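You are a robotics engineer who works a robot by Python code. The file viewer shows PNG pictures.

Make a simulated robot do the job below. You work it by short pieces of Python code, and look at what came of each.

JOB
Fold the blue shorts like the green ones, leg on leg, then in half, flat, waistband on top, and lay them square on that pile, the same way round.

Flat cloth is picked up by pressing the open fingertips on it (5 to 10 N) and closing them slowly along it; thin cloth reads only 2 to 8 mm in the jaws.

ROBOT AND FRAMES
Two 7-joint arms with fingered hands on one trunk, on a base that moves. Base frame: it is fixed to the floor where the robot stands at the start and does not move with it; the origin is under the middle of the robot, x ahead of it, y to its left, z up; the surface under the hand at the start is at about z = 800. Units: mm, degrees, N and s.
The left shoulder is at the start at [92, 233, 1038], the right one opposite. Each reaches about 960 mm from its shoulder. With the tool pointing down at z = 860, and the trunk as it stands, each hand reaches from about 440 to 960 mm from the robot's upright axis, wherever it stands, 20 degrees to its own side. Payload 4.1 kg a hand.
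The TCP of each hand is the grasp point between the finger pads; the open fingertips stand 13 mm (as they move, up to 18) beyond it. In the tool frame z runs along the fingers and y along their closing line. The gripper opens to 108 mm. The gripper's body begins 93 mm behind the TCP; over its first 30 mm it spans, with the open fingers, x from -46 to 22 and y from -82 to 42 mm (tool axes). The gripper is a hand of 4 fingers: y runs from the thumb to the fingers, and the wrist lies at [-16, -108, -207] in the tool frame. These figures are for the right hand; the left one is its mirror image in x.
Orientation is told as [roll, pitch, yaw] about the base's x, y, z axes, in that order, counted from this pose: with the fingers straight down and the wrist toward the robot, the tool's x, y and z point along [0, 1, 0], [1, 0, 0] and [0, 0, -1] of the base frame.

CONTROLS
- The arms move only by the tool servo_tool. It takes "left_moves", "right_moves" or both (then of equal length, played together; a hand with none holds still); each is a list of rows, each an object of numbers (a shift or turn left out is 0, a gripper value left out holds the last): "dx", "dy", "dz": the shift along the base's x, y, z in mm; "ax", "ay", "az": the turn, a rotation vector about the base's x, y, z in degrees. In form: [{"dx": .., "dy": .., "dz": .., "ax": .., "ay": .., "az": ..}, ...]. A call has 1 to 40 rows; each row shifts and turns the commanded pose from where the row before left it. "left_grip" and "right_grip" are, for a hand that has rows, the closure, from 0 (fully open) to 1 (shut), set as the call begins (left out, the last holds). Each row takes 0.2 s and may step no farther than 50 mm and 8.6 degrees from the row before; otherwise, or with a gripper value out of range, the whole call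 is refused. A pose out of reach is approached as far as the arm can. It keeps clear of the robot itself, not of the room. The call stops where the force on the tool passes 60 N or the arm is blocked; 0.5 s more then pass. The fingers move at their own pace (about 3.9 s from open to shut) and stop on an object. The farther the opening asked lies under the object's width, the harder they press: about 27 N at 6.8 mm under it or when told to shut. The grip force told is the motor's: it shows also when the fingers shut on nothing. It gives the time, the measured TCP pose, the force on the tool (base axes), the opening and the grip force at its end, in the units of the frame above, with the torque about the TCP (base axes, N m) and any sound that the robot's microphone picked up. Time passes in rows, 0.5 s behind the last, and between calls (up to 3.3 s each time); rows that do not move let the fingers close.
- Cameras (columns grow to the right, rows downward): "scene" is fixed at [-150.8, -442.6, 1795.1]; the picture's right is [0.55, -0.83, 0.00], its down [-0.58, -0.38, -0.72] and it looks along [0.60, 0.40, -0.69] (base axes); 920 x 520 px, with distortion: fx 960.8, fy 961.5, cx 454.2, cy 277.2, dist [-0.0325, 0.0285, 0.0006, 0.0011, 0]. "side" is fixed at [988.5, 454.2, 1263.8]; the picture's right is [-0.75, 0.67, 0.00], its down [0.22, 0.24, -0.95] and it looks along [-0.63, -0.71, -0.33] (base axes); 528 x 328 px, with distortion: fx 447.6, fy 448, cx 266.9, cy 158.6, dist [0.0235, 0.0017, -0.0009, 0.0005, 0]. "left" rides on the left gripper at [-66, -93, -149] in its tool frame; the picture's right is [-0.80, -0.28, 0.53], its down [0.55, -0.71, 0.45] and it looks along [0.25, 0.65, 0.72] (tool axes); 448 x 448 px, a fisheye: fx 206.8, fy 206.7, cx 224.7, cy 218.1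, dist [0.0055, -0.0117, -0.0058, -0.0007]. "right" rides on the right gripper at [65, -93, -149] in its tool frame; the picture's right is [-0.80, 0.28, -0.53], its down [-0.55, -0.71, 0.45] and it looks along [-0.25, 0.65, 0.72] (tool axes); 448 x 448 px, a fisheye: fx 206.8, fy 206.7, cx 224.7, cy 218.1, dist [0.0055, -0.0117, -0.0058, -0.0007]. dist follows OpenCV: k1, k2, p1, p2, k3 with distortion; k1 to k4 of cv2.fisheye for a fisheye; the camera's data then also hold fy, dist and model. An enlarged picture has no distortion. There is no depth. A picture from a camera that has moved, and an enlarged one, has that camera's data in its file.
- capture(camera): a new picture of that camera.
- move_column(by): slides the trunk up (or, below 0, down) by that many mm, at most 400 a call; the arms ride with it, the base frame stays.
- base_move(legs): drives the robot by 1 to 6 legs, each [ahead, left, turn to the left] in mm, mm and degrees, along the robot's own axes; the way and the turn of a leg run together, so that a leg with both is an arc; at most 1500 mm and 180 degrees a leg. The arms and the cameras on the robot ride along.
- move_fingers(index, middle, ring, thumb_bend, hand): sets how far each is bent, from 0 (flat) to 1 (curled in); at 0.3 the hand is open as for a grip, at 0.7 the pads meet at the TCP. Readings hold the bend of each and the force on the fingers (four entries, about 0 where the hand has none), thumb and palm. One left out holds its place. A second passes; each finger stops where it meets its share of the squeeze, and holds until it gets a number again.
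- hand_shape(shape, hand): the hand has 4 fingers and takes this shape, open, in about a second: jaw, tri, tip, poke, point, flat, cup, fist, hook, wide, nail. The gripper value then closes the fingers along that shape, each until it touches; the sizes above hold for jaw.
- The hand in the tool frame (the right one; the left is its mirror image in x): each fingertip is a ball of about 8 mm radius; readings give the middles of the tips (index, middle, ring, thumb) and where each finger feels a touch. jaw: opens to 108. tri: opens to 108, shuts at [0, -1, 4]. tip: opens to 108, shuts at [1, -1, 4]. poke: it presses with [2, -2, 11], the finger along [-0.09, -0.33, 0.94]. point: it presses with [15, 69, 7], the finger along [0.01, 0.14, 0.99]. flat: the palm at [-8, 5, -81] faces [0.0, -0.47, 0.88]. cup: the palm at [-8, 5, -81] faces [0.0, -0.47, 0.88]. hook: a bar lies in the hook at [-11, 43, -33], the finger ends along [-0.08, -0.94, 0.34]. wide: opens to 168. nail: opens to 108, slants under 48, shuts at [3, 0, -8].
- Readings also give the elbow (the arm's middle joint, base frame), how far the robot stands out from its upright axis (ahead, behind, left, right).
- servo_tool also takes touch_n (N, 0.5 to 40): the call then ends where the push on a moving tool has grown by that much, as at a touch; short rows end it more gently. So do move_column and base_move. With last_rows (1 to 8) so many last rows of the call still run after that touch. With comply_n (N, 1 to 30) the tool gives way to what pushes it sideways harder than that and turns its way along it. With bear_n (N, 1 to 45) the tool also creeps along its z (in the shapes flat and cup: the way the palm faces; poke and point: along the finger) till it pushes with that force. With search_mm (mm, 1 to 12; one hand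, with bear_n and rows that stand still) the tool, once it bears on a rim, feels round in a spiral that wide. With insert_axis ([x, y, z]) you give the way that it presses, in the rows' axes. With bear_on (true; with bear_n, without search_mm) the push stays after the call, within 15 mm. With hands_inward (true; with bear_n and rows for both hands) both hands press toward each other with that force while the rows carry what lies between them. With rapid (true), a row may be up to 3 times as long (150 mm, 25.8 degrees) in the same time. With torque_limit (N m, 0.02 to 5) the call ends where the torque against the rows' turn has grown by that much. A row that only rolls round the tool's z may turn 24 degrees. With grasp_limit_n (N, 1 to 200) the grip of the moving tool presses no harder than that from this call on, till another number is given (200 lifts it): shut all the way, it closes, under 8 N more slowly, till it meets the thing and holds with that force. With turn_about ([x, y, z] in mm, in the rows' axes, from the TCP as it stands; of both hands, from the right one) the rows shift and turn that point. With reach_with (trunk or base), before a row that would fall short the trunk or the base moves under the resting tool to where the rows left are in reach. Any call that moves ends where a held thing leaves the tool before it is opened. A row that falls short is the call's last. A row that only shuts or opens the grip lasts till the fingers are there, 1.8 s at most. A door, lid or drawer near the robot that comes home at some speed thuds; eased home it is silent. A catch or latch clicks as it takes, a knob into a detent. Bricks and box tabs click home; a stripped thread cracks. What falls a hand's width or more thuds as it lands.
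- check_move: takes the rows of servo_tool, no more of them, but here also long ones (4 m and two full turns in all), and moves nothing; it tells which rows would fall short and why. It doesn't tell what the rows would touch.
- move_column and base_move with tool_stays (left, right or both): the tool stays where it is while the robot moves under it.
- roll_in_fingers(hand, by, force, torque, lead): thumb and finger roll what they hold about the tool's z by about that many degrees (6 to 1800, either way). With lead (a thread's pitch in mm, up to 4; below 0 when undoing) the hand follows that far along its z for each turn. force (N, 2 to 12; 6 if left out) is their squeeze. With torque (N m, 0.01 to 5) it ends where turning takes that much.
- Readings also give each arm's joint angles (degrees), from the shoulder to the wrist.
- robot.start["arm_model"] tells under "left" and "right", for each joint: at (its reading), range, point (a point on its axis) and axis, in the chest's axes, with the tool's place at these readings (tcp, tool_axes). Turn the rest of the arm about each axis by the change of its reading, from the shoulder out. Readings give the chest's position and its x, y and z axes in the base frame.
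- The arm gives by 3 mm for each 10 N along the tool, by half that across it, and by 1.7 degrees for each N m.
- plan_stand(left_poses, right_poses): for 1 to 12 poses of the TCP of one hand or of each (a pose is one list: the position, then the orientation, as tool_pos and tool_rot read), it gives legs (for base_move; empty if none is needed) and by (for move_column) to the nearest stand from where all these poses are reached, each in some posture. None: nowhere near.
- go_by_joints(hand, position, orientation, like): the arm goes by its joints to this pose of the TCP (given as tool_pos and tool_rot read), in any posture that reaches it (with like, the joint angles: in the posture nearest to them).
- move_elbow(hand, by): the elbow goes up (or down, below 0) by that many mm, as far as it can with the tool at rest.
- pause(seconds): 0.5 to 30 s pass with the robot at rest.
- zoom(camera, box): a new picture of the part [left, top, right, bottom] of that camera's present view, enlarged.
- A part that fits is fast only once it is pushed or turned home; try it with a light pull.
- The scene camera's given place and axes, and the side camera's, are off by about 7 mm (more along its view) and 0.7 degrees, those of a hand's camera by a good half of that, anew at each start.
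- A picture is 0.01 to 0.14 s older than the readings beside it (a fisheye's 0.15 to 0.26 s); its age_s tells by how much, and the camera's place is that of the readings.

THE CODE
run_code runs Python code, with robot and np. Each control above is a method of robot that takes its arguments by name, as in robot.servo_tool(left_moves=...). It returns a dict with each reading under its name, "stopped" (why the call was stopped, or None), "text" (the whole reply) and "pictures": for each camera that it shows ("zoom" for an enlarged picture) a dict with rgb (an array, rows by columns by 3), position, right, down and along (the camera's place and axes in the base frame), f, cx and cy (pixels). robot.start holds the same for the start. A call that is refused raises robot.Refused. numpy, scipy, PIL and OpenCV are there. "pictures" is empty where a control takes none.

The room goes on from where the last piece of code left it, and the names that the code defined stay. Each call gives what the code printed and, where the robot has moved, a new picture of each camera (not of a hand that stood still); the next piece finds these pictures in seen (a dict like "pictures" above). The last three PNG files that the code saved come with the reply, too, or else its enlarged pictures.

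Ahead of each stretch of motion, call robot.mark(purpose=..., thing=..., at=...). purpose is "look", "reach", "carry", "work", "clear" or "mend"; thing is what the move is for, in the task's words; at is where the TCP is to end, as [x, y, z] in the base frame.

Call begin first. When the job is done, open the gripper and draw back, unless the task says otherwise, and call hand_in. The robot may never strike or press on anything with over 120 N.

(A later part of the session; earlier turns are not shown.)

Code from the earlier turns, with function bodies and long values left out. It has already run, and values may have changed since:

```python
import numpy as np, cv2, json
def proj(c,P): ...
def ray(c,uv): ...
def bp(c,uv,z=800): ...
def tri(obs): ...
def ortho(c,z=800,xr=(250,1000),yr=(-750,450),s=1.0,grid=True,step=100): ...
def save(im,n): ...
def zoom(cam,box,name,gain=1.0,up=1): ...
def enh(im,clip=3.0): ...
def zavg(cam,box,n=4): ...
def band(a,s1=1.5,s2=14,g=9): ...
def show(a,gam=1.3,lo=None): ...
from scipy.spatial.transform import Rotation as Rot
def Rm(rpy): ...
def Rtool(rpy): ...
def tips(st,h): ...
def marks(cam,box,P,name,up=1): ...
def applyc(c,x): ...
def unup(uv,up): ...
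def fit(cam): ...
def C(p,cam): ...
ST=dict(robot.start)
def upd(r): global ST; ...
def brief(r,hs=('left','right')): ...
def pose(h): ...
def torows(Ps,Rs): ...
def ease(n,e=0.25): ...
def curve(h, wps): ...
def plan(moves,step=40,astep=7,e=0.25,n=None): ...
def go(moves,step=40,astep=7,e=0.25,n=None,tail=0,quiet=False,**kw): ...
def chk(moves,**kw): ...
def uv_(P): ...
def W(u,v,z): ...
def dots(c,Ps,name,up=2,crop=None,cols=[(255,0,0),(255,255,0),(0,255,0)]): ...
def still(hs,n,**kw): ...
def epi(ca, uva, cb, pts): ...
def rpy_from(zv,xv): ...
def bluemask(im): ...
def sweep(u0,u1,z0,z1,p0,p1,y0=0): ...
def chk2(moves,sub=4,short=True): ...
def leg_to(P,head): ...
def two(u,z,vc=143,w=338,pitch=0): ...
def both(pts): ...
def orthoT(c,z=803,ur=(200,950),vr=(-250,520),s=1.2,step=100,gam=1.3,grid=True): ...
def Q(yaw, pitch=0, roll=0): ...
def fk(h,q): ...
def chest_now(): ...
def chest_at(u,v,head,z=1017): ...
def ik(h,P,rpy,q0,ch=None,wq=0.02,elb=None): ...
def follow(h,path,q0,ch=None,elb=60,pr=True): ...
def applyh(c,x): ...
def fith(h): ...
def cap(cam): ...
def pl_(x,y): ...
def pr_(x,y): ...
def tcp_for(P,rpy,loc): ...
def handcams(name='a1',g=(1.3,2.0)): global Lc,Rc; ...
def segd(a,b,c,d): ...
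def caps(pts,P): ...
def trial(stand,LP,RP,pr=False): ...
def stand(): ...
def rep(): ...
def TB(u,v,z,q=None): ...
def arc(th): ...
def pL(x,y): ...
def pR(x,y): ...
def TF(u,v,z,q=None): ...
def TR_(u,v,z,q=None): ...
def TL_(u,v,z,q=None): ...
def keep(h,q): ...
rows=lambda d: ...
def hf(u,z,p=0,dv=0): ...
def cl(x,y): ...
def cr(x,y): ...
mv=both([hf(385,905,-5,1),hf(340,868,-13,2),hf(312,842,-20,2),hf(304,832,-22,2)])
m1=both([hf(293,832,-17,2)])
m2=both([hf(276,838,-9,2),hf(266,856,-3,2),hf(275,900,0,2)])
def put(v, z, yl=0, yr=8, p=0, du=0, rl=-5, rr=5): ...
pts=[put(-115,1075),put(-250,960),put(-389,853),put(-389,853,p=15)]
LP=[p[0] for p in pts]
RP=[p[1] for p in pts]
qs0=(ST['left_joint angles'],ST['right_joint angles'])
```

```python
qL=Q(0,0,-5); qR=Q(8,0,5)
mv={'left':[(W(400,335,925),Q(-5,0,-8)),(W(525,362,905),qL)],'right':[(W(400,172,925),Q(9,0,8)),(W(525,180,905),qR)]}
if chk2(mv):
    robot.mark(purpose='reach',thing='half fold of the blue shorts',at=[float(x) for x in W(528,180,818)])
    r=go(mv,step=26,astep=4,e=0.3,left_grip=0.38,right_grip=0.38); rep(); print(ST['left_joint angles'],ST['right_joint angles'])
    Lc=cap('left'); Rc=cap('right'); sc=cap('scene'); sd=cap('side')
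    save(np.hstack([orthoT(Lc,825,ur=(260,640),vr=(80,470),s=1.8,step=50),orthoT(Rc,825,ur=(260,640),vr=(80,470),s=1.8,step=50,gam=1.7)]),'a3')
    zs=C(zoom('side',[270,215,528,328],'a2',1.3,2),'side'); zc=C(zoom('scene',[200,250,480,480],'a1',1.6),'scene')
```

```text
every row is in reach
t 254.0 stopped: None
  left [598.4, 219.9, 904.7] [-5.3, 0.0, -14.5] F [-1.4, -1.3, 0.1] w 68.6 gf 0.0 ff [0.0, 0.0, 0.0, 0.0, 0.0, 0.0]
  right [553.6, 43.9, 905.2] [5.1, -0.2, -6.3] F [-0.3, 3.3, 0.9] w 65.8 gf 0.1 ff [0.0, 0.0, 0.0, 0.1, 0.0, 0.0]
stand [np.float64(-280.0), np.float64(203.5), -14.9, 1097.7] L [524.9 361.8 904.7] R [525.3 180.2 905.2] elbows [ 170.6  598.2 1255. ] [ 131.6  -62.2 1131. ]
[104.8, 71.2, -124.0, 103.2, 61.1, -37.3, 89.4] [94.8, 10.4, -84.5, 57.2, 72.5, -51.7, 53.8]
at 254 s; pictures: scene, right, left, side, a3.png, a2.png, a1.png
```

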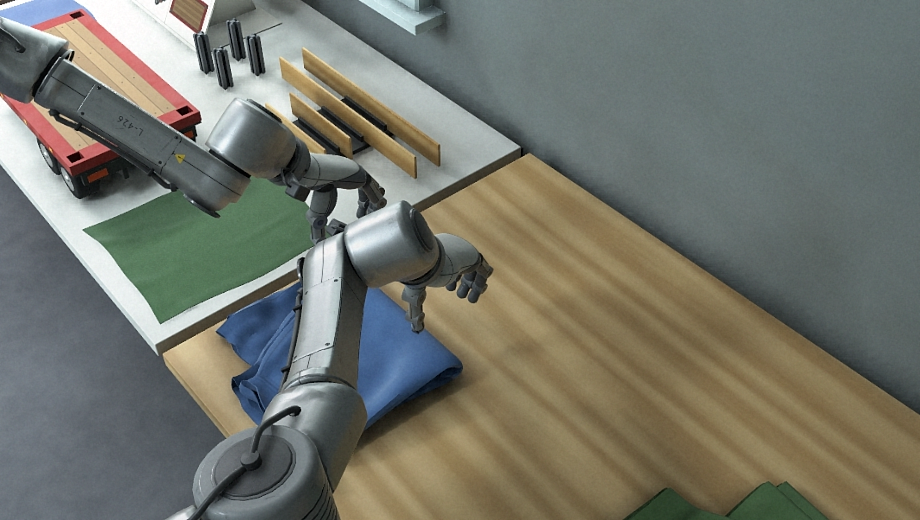

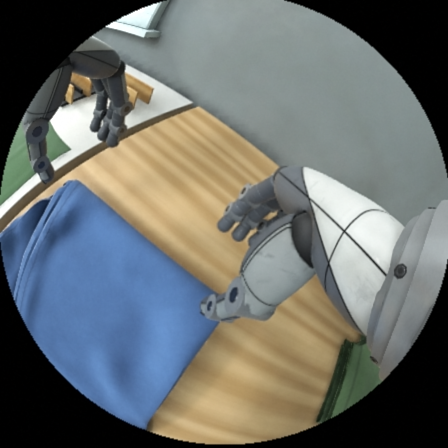

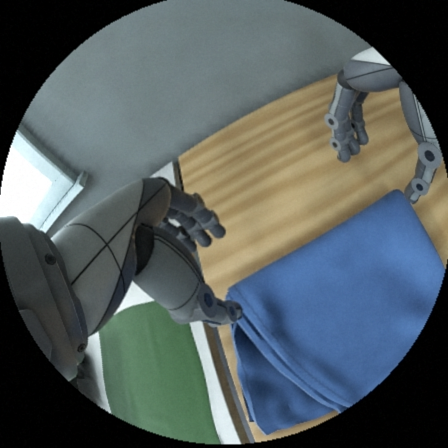

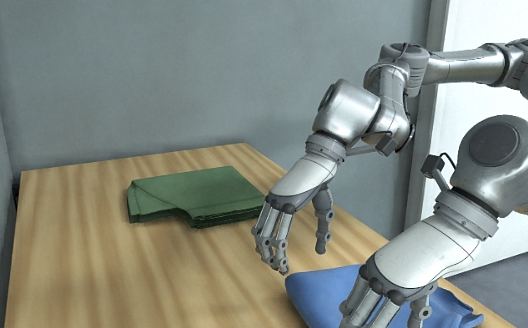

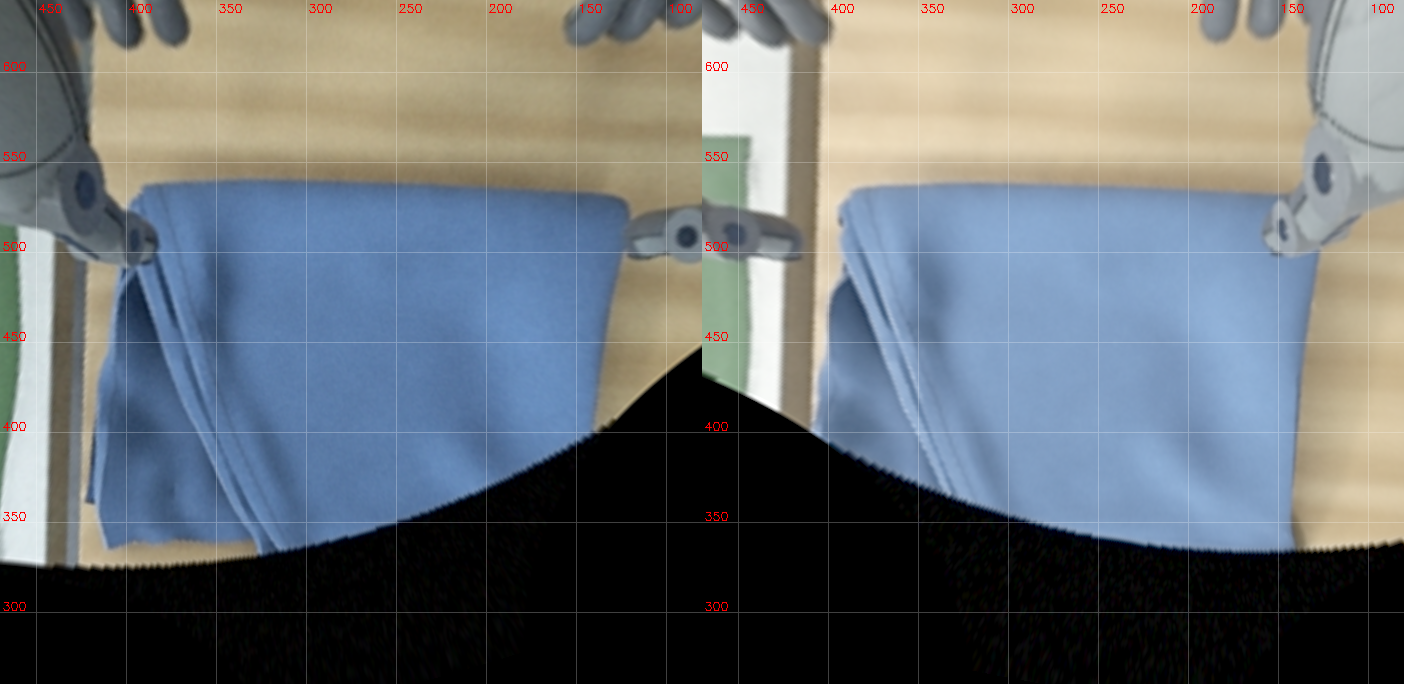

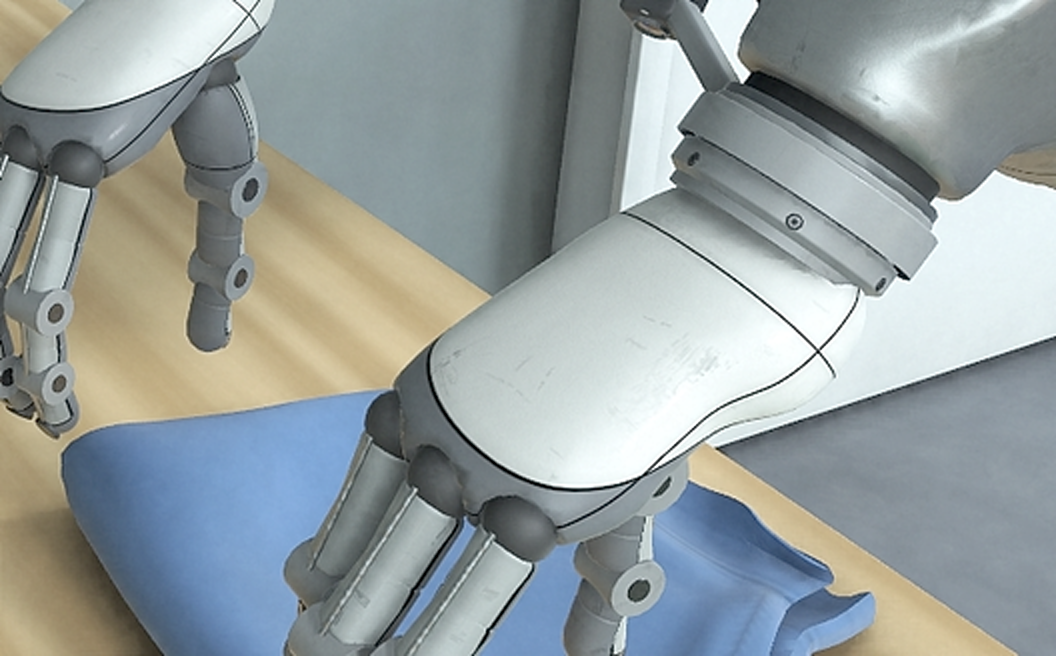

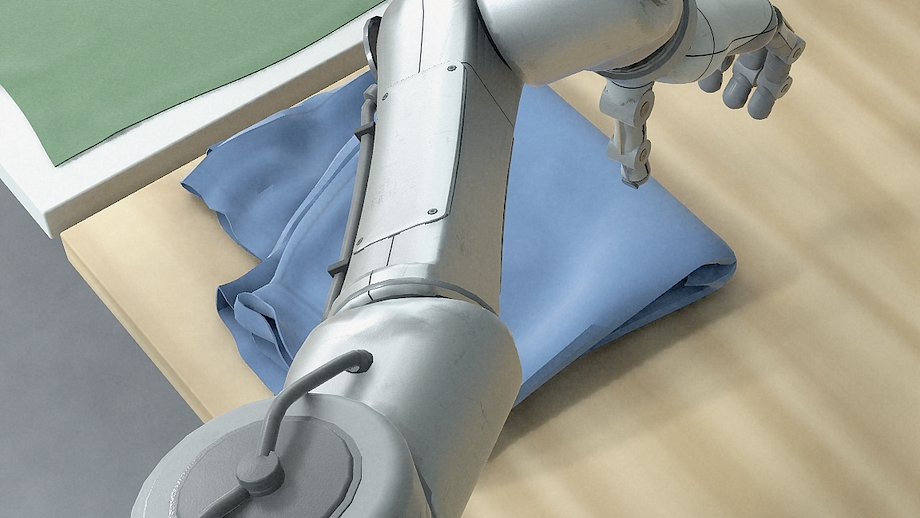

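```python
import inspect
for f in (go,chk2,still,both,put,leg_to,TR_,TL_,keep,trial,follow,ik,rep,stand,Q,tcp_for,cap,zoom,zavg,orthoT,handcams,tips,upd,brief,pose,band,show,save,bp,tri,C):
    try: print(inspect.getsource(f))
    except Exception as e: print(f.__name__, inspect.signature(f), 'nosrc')
rep()
```

```text
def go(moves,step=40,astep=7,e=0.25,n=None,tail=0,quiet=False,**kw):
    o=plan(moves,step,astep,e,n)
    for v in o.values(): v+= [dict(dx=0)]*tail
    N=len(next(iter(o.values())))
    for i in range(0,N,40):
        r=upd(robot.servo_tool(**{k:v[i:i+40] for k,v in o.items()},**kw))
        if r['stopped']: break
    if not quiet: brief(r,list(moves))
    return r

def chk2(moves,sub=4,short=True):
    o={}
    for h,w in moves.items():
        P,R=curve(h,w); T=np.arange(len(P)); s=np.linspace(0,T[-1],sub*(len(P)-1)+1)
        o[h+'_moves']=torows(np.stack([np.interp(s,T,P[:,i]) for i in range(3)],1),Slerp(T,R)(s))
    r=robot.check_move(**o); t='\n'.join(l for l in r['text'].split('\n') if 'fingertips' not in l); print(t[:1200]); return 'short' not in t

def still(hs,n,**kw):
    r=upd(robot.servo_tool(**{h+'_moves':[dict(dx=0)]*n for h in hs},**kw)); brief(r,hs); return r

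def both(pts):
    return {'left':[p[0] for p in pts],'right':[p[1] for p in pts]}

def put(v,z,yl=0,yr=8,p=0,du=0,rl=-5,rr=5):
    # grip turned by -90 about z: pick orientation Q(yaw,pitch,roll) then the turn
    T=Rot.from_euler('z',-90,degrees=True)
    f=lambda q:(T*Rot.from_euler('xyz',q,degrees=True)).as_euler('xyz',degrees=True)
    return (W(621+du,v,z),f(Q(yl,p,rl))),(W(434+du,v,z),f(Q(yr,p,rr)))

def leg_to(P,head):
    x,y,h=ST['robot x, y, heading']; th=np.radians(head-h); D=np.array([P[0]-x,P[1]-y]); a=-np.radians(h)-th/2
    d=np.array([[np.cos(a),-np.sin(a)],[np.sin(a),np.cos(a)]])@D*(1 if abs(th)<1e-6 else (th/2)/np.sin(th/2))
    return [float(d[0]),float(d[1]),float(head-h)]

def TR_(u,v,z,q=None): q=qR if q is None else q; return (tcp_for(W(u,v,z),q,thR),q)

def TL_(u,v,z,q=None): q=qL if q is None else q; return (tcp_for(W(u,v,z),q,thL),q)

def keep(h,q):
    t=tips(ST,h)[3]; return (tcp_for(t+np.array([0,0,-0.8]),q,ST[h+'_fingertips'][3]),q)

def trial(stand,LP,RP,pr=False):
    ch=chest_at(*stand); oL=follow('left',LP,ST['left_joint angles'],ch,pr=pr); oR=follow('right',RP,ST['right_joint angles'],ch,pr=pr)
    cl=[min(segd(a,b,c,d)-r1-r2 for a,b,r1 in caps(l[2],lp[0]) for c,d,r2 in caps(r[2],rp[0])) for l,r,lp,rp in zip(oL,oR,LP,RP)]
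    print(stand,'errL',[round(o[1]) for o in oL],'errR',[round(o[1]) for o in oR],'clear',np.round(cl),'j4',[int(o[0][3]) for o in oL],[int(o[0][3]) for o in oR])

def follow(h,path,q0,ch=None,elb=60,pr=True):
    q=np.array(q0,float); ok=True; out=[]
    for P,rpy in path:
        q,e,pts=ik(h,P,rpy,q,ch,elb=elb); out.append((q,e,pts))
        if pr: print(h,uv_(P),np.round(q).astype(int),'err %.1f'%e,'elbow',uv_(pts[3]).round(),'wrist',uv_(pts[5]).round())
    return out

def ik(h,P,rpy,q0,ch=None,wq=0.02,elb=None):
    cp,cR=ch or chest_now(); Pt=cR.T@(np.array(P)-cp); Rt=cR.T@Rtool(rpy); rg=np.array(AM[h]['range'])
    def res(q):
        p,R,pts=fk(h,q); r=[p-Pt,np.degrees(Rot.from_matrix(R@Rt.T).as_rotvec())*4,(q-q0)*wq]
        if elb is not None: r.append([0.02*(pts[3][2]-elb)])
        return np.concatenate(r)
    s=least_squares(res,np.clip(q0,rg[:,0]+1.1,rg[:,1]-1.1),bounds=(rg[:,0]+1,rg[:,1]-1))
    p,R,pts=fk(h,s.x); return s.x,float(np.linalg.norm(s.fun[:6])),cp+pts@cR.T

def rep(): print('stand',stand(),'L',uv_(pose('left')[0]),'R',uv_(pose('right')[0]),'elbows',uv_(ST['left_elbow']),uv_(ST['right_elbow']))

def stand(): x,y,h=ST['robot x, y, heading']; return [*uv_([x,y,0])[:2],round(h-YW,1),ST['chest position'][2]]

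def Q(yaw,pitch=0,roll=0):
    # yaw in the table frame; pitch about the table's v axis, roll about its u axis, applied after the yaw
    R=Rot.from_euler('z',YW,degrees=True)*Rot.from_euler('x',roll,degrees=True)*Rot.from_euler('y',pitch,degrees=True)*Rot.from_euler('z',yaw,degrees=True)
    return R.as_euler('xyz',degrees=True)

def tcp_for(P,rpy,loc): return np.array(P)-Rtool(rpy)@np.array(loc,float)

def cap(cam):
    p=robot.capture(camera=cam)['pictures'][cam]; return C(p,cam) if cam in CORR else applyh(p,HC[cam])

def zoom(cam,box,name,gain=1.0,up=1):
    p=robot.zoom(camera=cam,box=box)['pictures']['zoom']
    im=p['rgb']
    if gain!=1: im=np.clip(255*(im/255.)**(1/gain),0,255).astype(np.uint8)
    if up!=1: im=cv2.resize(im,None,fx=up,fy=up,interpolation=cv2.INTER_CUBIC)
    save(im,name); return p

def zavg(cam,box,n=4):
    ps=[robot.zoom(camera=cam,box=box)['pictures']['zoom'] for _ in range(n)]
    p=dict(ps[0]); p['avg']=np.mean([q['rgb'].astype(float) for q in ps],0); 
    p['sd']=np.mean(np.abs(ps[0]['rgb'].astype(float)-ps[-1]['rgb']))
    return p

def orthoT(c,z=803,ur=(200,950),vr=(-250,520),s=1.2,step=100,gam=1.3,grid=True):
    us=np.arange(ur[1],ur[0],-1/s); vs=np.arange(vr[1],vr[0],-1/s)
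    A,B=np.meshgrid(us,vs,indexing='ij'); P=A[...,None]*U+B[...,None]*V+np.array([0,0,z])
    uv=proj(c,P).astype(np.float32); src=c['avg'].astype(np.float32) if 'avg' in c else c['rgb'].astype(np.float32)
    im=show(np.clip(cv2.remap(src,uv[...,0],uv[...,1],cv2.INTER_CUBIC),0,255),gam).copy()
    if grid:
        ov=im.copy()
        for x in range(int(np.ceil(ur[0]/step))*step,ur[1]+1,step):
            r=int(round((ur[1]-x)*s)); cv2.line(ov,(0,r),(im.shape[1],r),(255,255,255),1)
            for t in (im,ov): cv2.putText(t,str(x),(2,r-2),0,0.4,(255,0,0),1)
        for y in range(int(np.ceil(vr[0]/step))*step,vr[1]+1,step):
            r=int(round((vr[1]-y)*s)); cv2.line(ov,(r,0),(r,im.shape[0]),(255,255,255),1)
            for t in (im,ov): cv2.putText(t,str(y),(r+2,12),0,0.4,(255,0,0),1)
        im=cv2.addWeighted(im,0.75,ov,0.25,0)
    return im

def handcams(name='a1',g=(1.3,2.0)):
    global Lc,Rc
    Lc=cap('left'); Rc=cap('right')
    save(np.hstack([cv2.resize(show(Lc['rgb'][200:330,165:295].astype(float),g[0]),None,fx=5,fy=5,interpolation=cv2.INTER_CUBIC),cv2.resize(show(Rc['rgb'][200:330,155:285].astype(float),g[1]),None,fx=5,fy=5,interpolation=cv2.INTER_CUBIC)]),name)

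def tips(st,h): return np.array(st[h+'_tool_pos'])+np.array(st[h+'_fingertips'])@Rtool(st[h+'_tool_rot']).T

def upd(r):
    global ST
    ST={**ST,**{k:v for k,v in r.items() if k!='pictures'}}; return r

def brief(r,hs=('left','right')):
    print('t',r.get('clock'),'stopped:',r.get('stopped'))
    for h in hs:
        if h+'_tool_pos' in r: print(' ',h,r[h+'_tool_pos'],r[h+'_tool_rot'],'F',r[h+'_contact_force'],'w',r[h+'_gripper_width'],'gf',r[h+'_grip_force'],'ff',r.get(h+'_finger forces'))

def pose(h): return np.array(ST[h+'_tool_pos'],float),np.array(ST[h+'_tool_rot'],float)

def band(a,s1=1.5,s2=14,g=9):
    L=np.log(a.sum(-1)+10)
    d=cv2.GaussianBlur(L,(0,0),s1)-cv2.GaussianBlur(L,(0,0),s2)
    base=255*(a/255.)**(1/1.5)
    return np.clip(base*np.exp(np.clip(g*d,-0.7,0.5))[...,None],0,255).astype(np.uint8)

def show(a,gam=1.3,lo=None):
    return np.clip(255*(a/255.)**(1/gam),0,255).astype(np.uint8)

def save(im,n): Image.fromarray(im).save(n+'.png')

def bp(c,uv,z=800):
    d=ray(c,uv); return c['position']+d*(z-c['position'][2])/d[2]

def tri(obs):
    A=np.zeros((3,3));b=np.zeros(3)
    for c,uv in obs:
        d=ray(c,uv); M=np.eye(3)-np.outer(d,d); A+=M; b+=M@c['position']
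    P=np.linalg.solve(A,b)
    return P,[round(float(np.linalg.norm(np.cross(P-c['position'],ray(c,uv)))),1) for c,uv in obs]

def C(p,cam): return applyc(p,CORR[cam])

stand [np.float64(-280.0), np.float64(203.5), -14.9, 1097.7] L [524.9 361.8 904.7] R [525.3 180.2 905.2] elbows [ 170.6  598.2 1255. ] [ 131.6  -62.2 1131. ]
at 254 s; pictures: none, as the robot has not moved
```

```python
sc=cap('scene'); sd=cap('side')
save(sc['rgb'],'a0')
save(cv2.resize(sd['rgb'],None,fx=2,fy=2,interpolation=cv2.INTER_CUBIC),'a1')
Lc=cap('left'); Rc=cap('right')
save(np.hstack([cv2.resize(show(Lc['rgb'].astype(float),1.3),None,fx=2,fy=2,interpolation=cv2.INTER_CUBIC),cv2.resize(show(Rc['rgb'].astype(float),1.8),None,fx=2,fy=2,interpolation=cv2.INTER_CUBIC)]),'a2')
for h in ('left','right'): print(h,[uv_(t).round() for t in tips(ST,h)], ST[h+'_gripper_width'])
```

```text
left [array([566., 354., 902.]), array([566., 372., 900.]), array([566., 390., 902.]), array([483., 366., 902.])] 68.6
right [array([564., 195., 903.]), array([568., 176., 901.]), array([570., 159., 903.]), array([485., 170., 902.])] 65.8
at 254 s; pictures: a0.png, a1.png, a2.png
```

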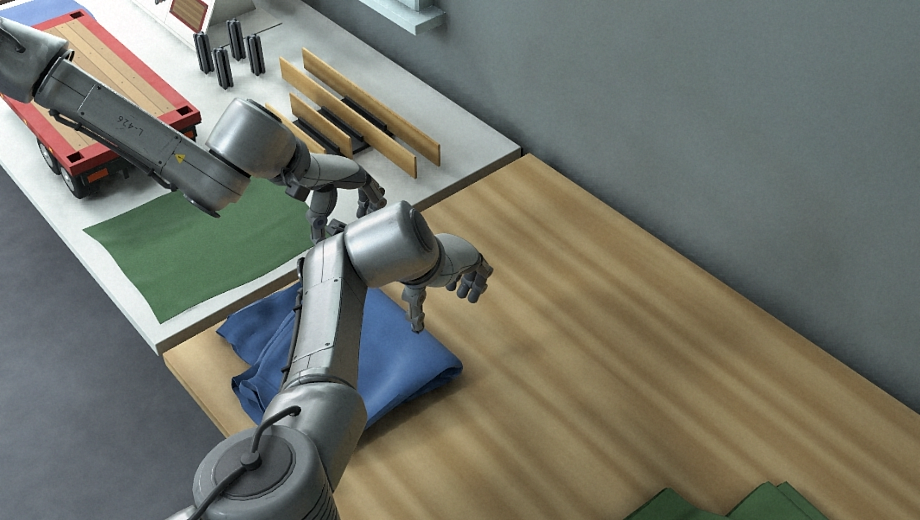

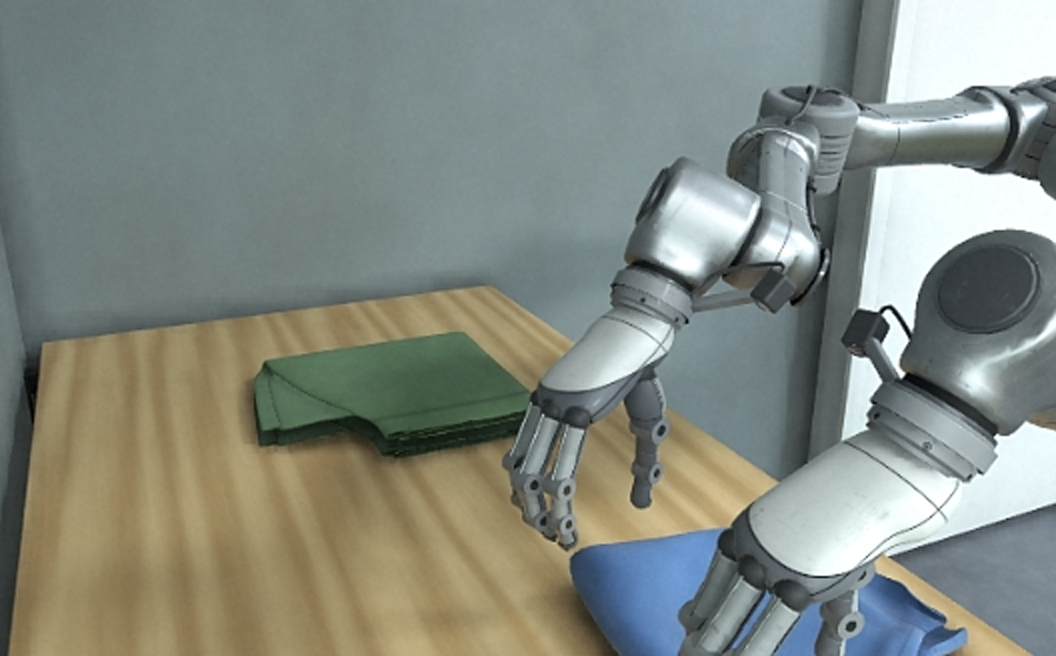

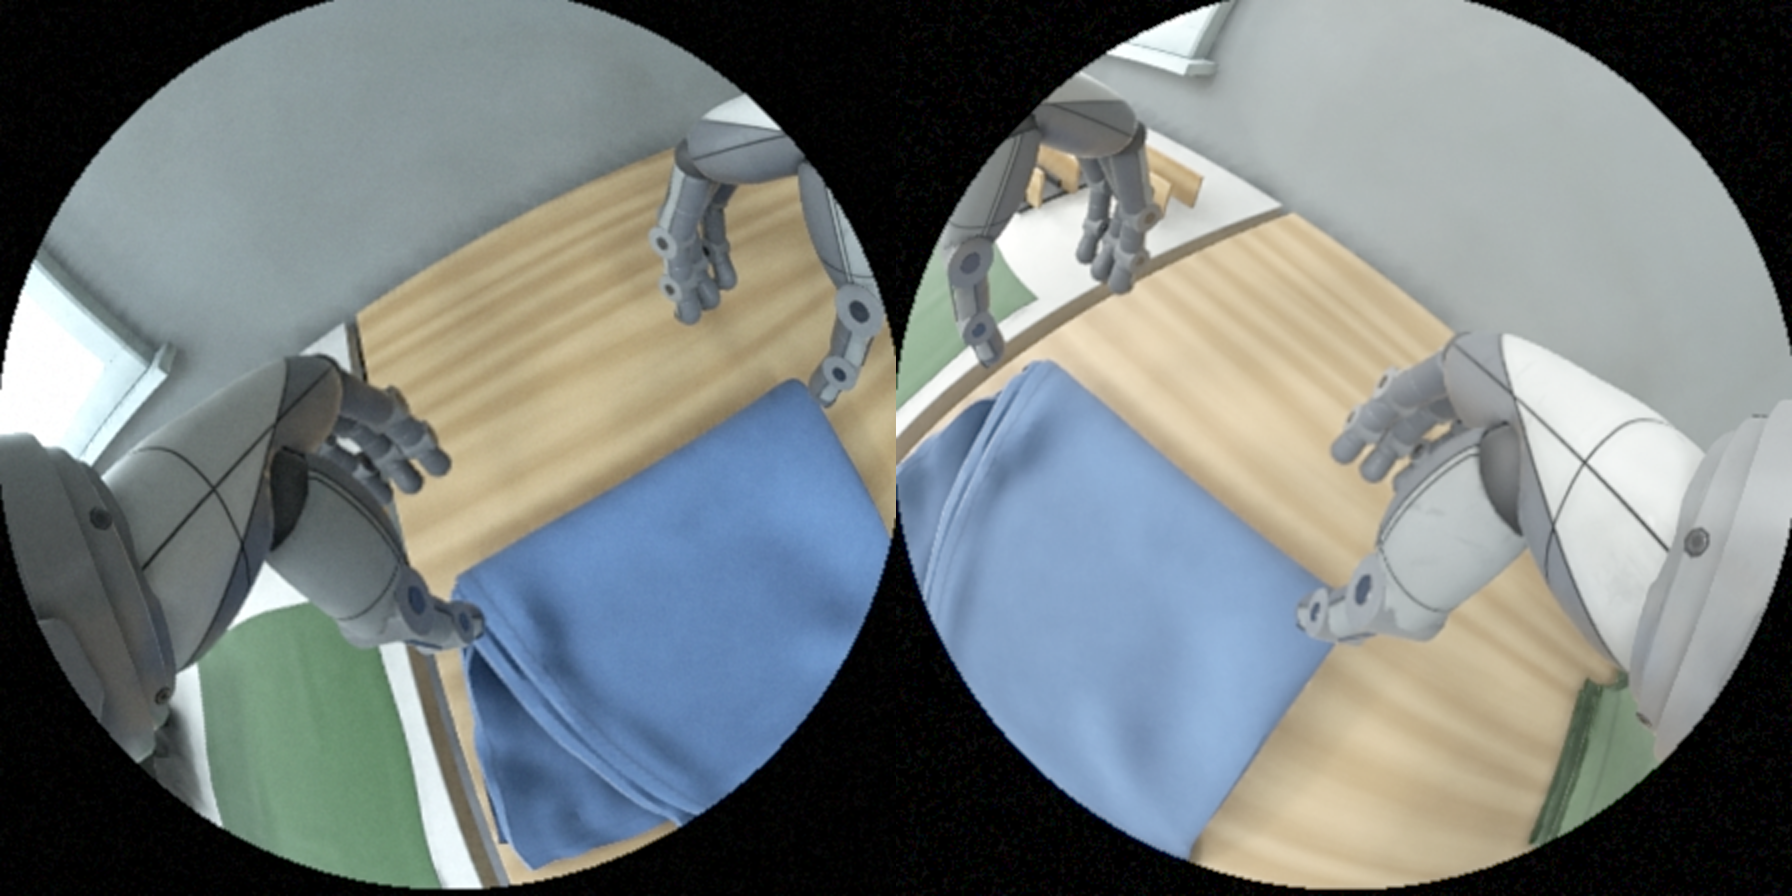

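```python
qL=Q(0,3,-5); qR=Q(8,3,5)
pl=(W(533,358,823),qL); pr_=(W(528,180,823),qR)
follow('left',[pl,(W(508,358,822),qL)],ST['left_joint angles']); follow('right',[pr_,(W(503,177,822),qR)],ST['right_joint angles'])
for h,p in (('left',pl),('right',pr_)):
    print(h,[uv_(t).round() for t in p[0]+np.array(ST[h+'_fingertips'])@Rtool(p[1]).T])
chk2({'left':[pl],'right':[pr_]})
# fold line from the two hand cameras
im=np.hstack([orthoT(Lc,820,(250,620),(80,460),s=2,step=50),orthoT(Rc,820,(250,620),(80,460),s=2,step=50,gam=1.6)]); save(im,'a0')
```

```text
left [533. 358. 823.] [  86   68 -107   96   58  -41   84] err 0.0 elbow [ 198.  600. 1168.] wrist [ 436.  392. 1033.]
left [508. 358. 822.] [  82   70 -102  102   54  -45   87] err 0.0 elbow [ 187.  620. 1158.] wrist [ 411.  392. 1032.]
right [528. 180. 823.] [  98    3 -107   46   96  -37   49] err 0.0 elbow [ 133.   -9. 1122.] wrist [ 434.  131. 1032.]
right [503. 177. 822.] [ 101    8 -113   60   89  -32   63] err 0.0 elbow [ 133.  -36. 1154.] wrist [ 409.  128. 1031.]
left [array([574., 350., 818.]), array([574., 368., 816.]), array([574., 386., 818.]), array([491., 362., 822.])]
right [array([566., 195., 819.]), array([570., 176., 817.]), array([573., 159., 819.]), array([488., 170., 821.])]
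every row is in reach
at 254 s; pictures: scene, side, a0.png
```

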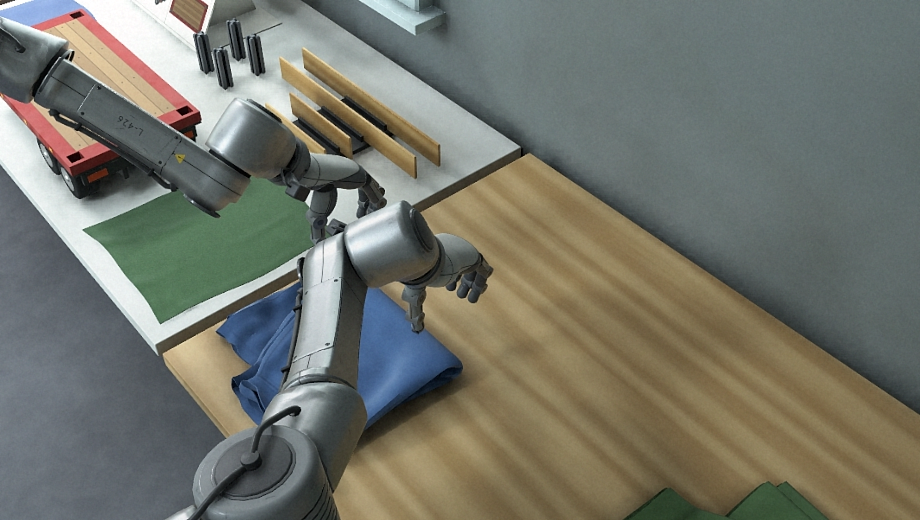

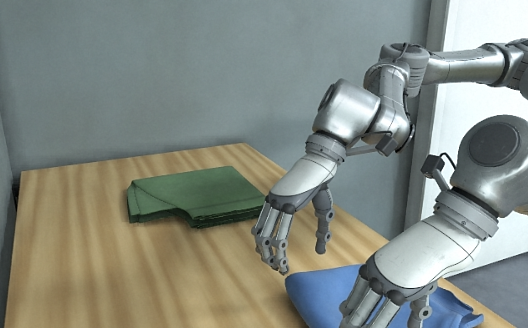

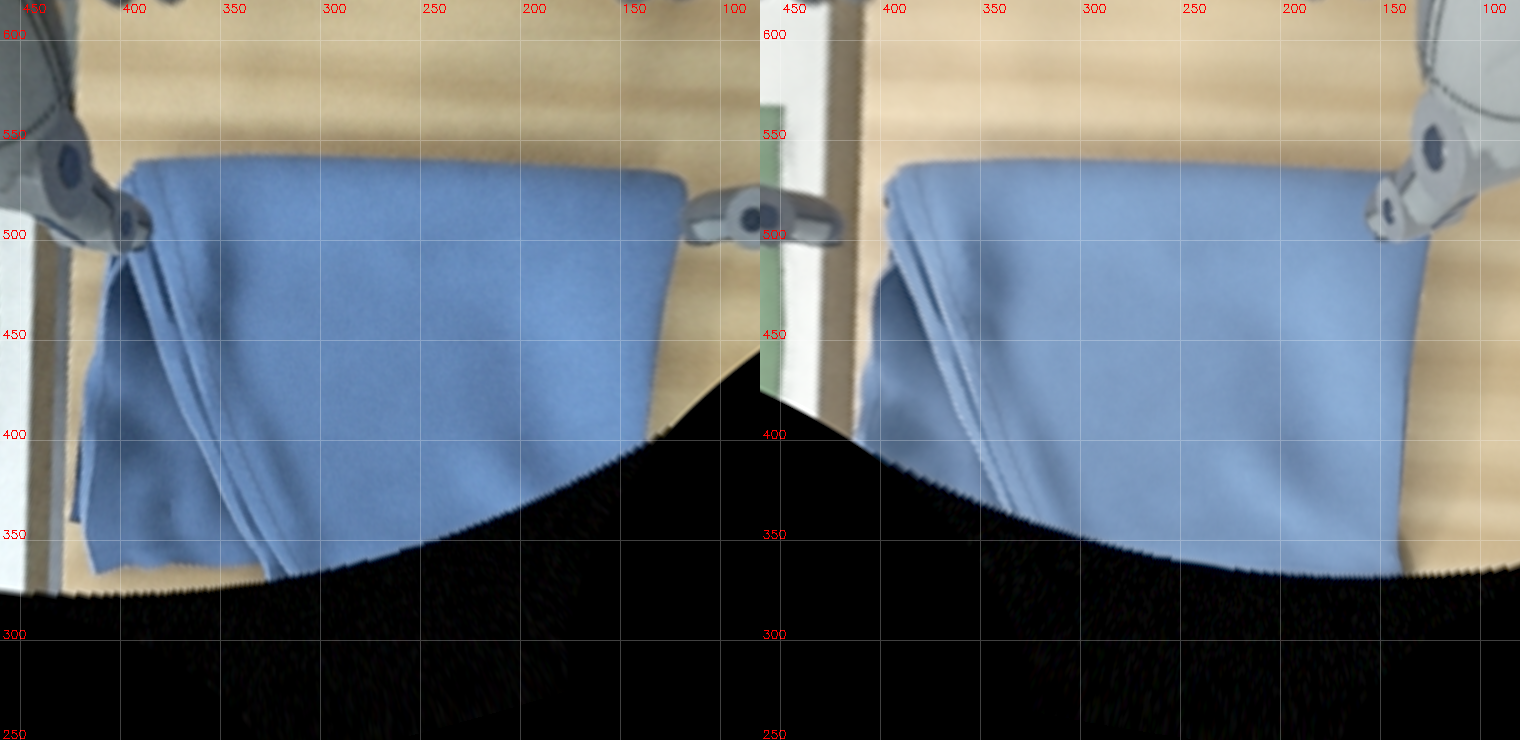

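```python
pl=(W(534,346,824),qL); pr_=(W(529,184,824),qR)
robot.mark(purpose='reach',thing='half fold of the blue shorts',at=[float(x) for x in pr_[0]])
r=go({'left':[(W(533,348,850),qL),pl],'right':[(W(528,183,850),qR),pr_]},step=16,tail=2)
rep()
for h in ('left','right'): print(h,[uv_(t).round() for t in tips(ST,h)], ST[h+'_joint angles'])
handcams('a1')
zoom('side',[264,220,440,328],'a2')
```

```text
t 256.7 stopped: None
  left [603.0, 202.8, 824.6] [-4.9, 3.2, -14.6] F [-0.2, 0.1, 0.8] w 68.3 gf 0.1 ff [0.1, 0.1, 0.0, 0.1, 0.0, 0.0]
  right [557.6, 46.3, 824.1] [5.2, 2.0, -6.4] F [1.7, 1.3, 1.3] w 67.5 gf 0.1 ff [0.0, 0.0, 0.0, 0.1, 0.1, 0.0]
stand [np.float64(-280.0), np.float64(203.5), -14.9, 1097.4] L [533.6 346.4 824.6] R [528.6 183.5 824.1] elbows [ 202.3  567.1 1213. ] [ 129.7  -30.7 1083. ]
left [array([574., 338., 820.]), array([574., 356., 818.]), array([575., 374., 820.]), array([492., 350., 824.])] [96.8, 64.2, -124.1, 96.5, 58.5, -33.3, 93.1]
right [array([567., 198., 820.]), array([571., 179., 818.]), array([573., 162., 821.]), array([488., 174., 822.])] [89.7, 3.8, -87.3, 47.1, 73.7, -47.4, 49.5]
at 257 s; pictures: scene, right, left, side, a1.png, a2.png
```

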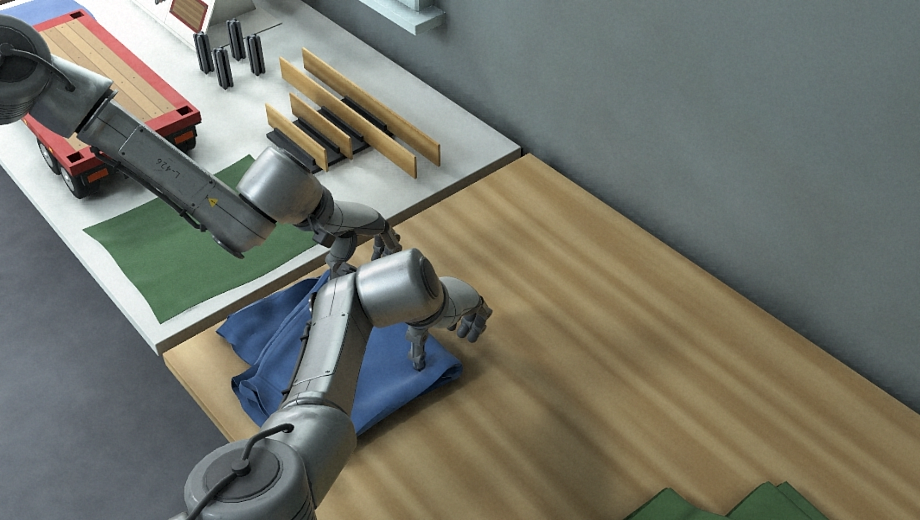

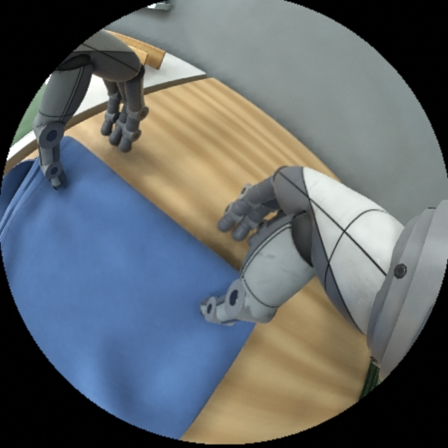

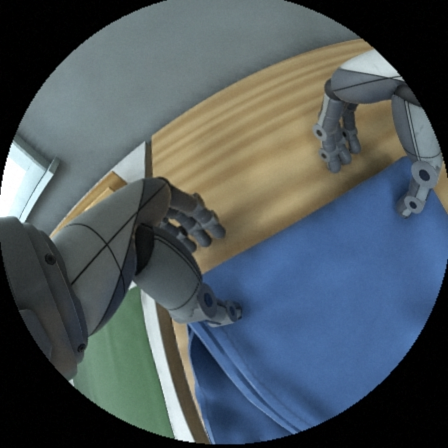

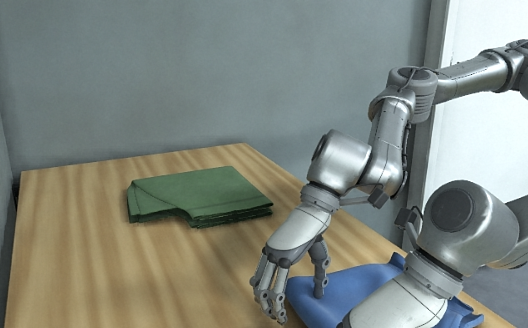

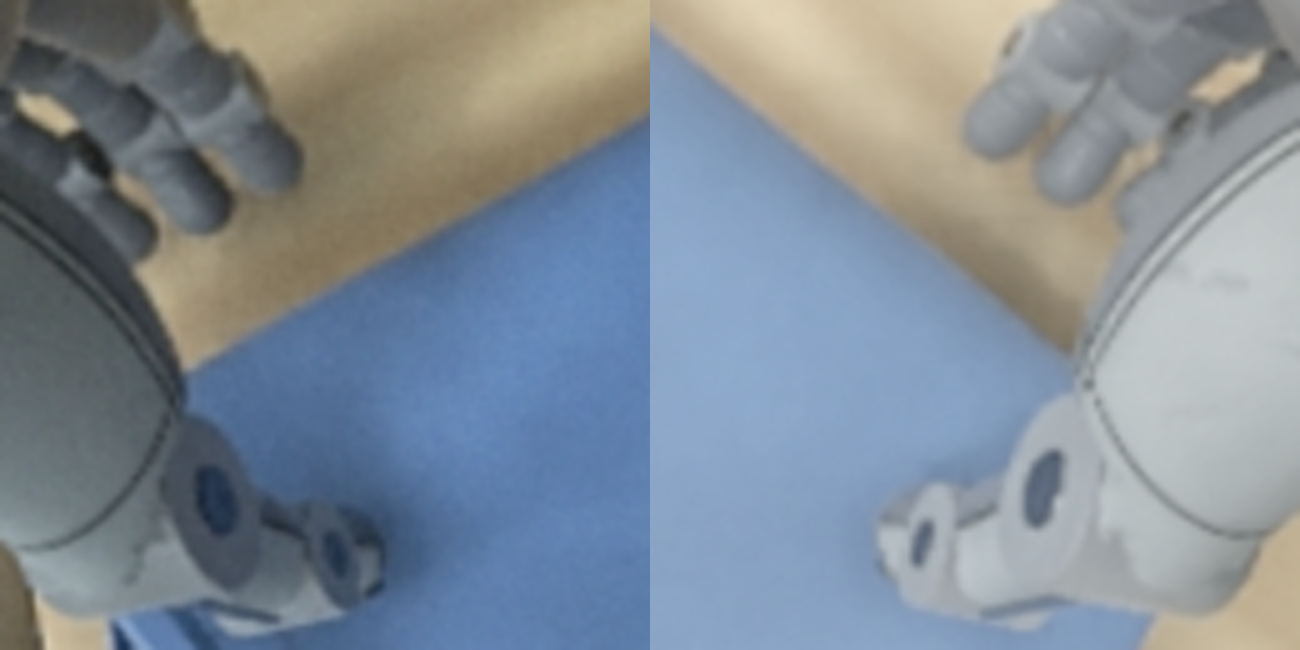

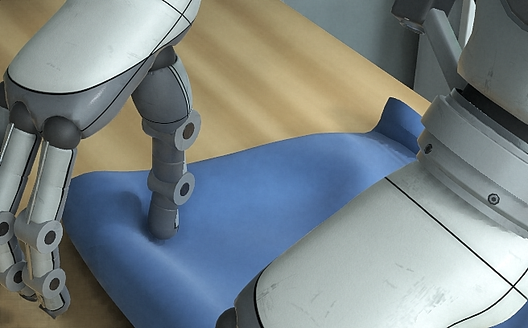

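```python
robot.mark(purpose='reach',thing='half fold of the blue shorts',at=[float(x) for x in W(529,184,816)])
r=still(['left','right'],6,bear_n=5)
for h in ('left','right'): print(h,[uv_(t).round(1) for t in tips(ST,h)])
handcams('a1')
```

```text
t 258.4 stopped: None
  left [602.1, 202.4, 817.9] [-4.9, 3.2, -14.6] F [1.3, -1.9, 2.3] w 65.5 gf 0.0 ff [0.0, 0.1, 0.0, 0.0, 0.0, 0.1]
  right [557.6, 46.8, 820.1] [5.2, 2.2, -6.3] F [1.9, 1.9, 3.3] w 65.8 gf 0.0 ff [0.0, 0.0, 0.1, 0.1, 0.0, 0.0]
left [array([573.3, 337.6, 812.9]), array([573.8, 355.6, 811. ]), array([574. , 373.5, 813.2]), array([492.1, 349.6, 818.1])]
right [array([567. , 199. , 815.9]), array([570.7, 180. , 813.8]), array([573.1, 162.7, 816.4]), array([487.3, 174.3, 818.6])]
at 258 s; pictures: scene, right, left, side, a1.png
```

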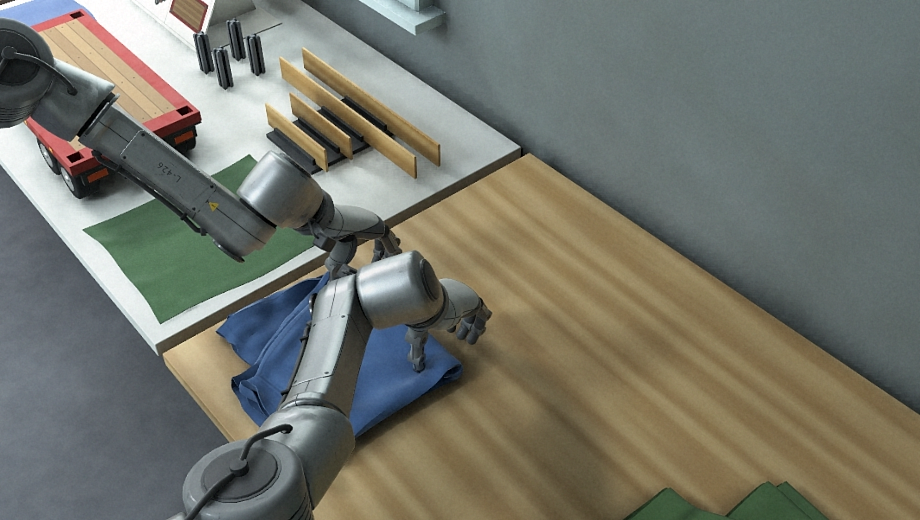

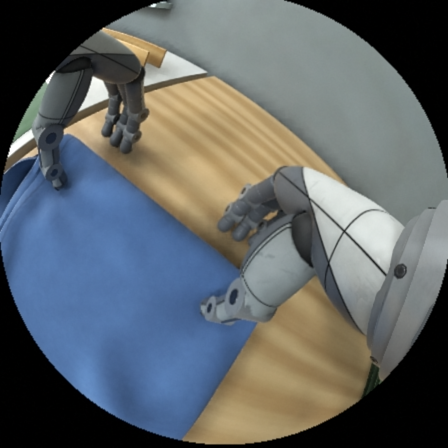

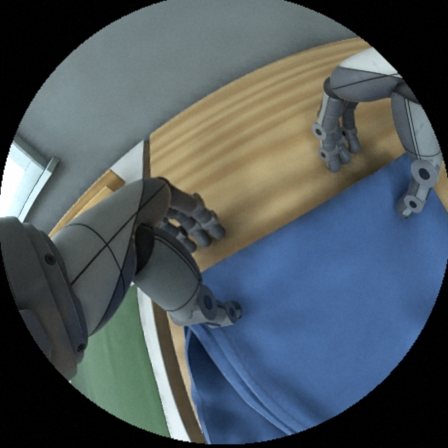

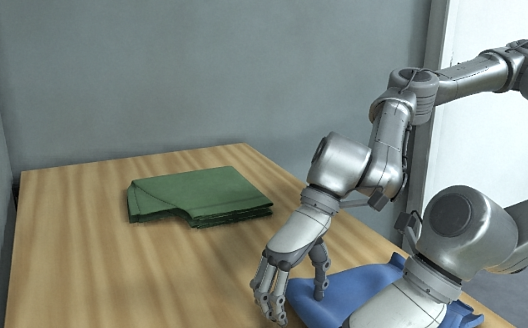

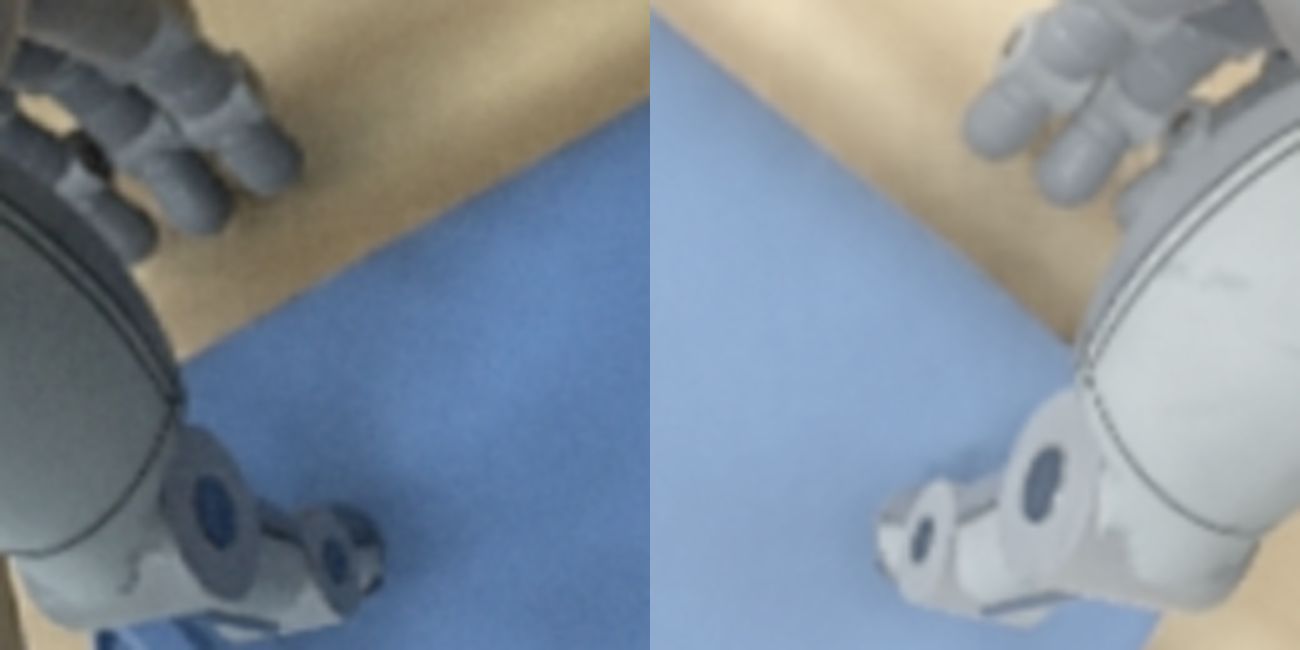

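```python
robot.mark(purpose='reach',thing='half fold of the blue shorts',at=[float(x) for x in W(505,181,817)])
rows={}
for h,dz in (('left',-1.0),('right',-3.6)):
    y=Rtool(pose(h)[1])[:,1].copy(); y[2]=0; y/=np.linalg.norm(y)
    rr=[]
    for i in range(16):
        d=-2.2*y if i<11 else 0*y
        rr.append(dict(dx=float(d[0]),dy=float(d[1]),dz=dz/2 if i<2 else 0))
    rows[h+'_moves']=rr
r=upd(robot.servo_tool(**rows,left_grip=1,right_grip=1)); brief(r); rep()
for h in ('left','right'): print(h,[uv_(t).round(1) for t in tips(ST,h)])
handcams('a1')
zoom('side',[264,220,440,328],'a2')
```

```text
t 262.2 stopped: None
  left [579.6, 207.7, 819.3] [-5.0, 3.1, -14.6] F [1.8, -3.6, 5.0] w 0.0 gf 27.3 ff [0.0, 0.0, 0.0, 0.0, 0.1, 0.0]
  right [532.7, 50.1, 820.1] [5.3, 1.9, -6.2] F [4.7, 5.2, 5.6] w 0.0 gf 26.8 ff [0.0, 0.0, 0.1, 0.0, 0.0, 0.0]
stand [np.float64(-280.1), np.float64(203.4), -14.9, 1097.4] L [509.7 345.3 819.3] R [503.5 181.  820.1] elbows [ 196.4  582.1 1209. ] [ 130.2  -68.8 1085. ]
left [array([515.7, 335.5, 815. ]), array([512.9, 351.5, 813.4]), array([512. , 373.7, 816.8]), array([492.9, 344.5, 817.1])]
right [array([505.7, 190.8, 815.9]), array([509.9, 171.4, 815.1]), array([509.4, 154.8, 816.8]), array([488.3, 178.9, 817.5])]
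at 264 s; pictures: scene, right, left, side, a1.png, a2.png
```

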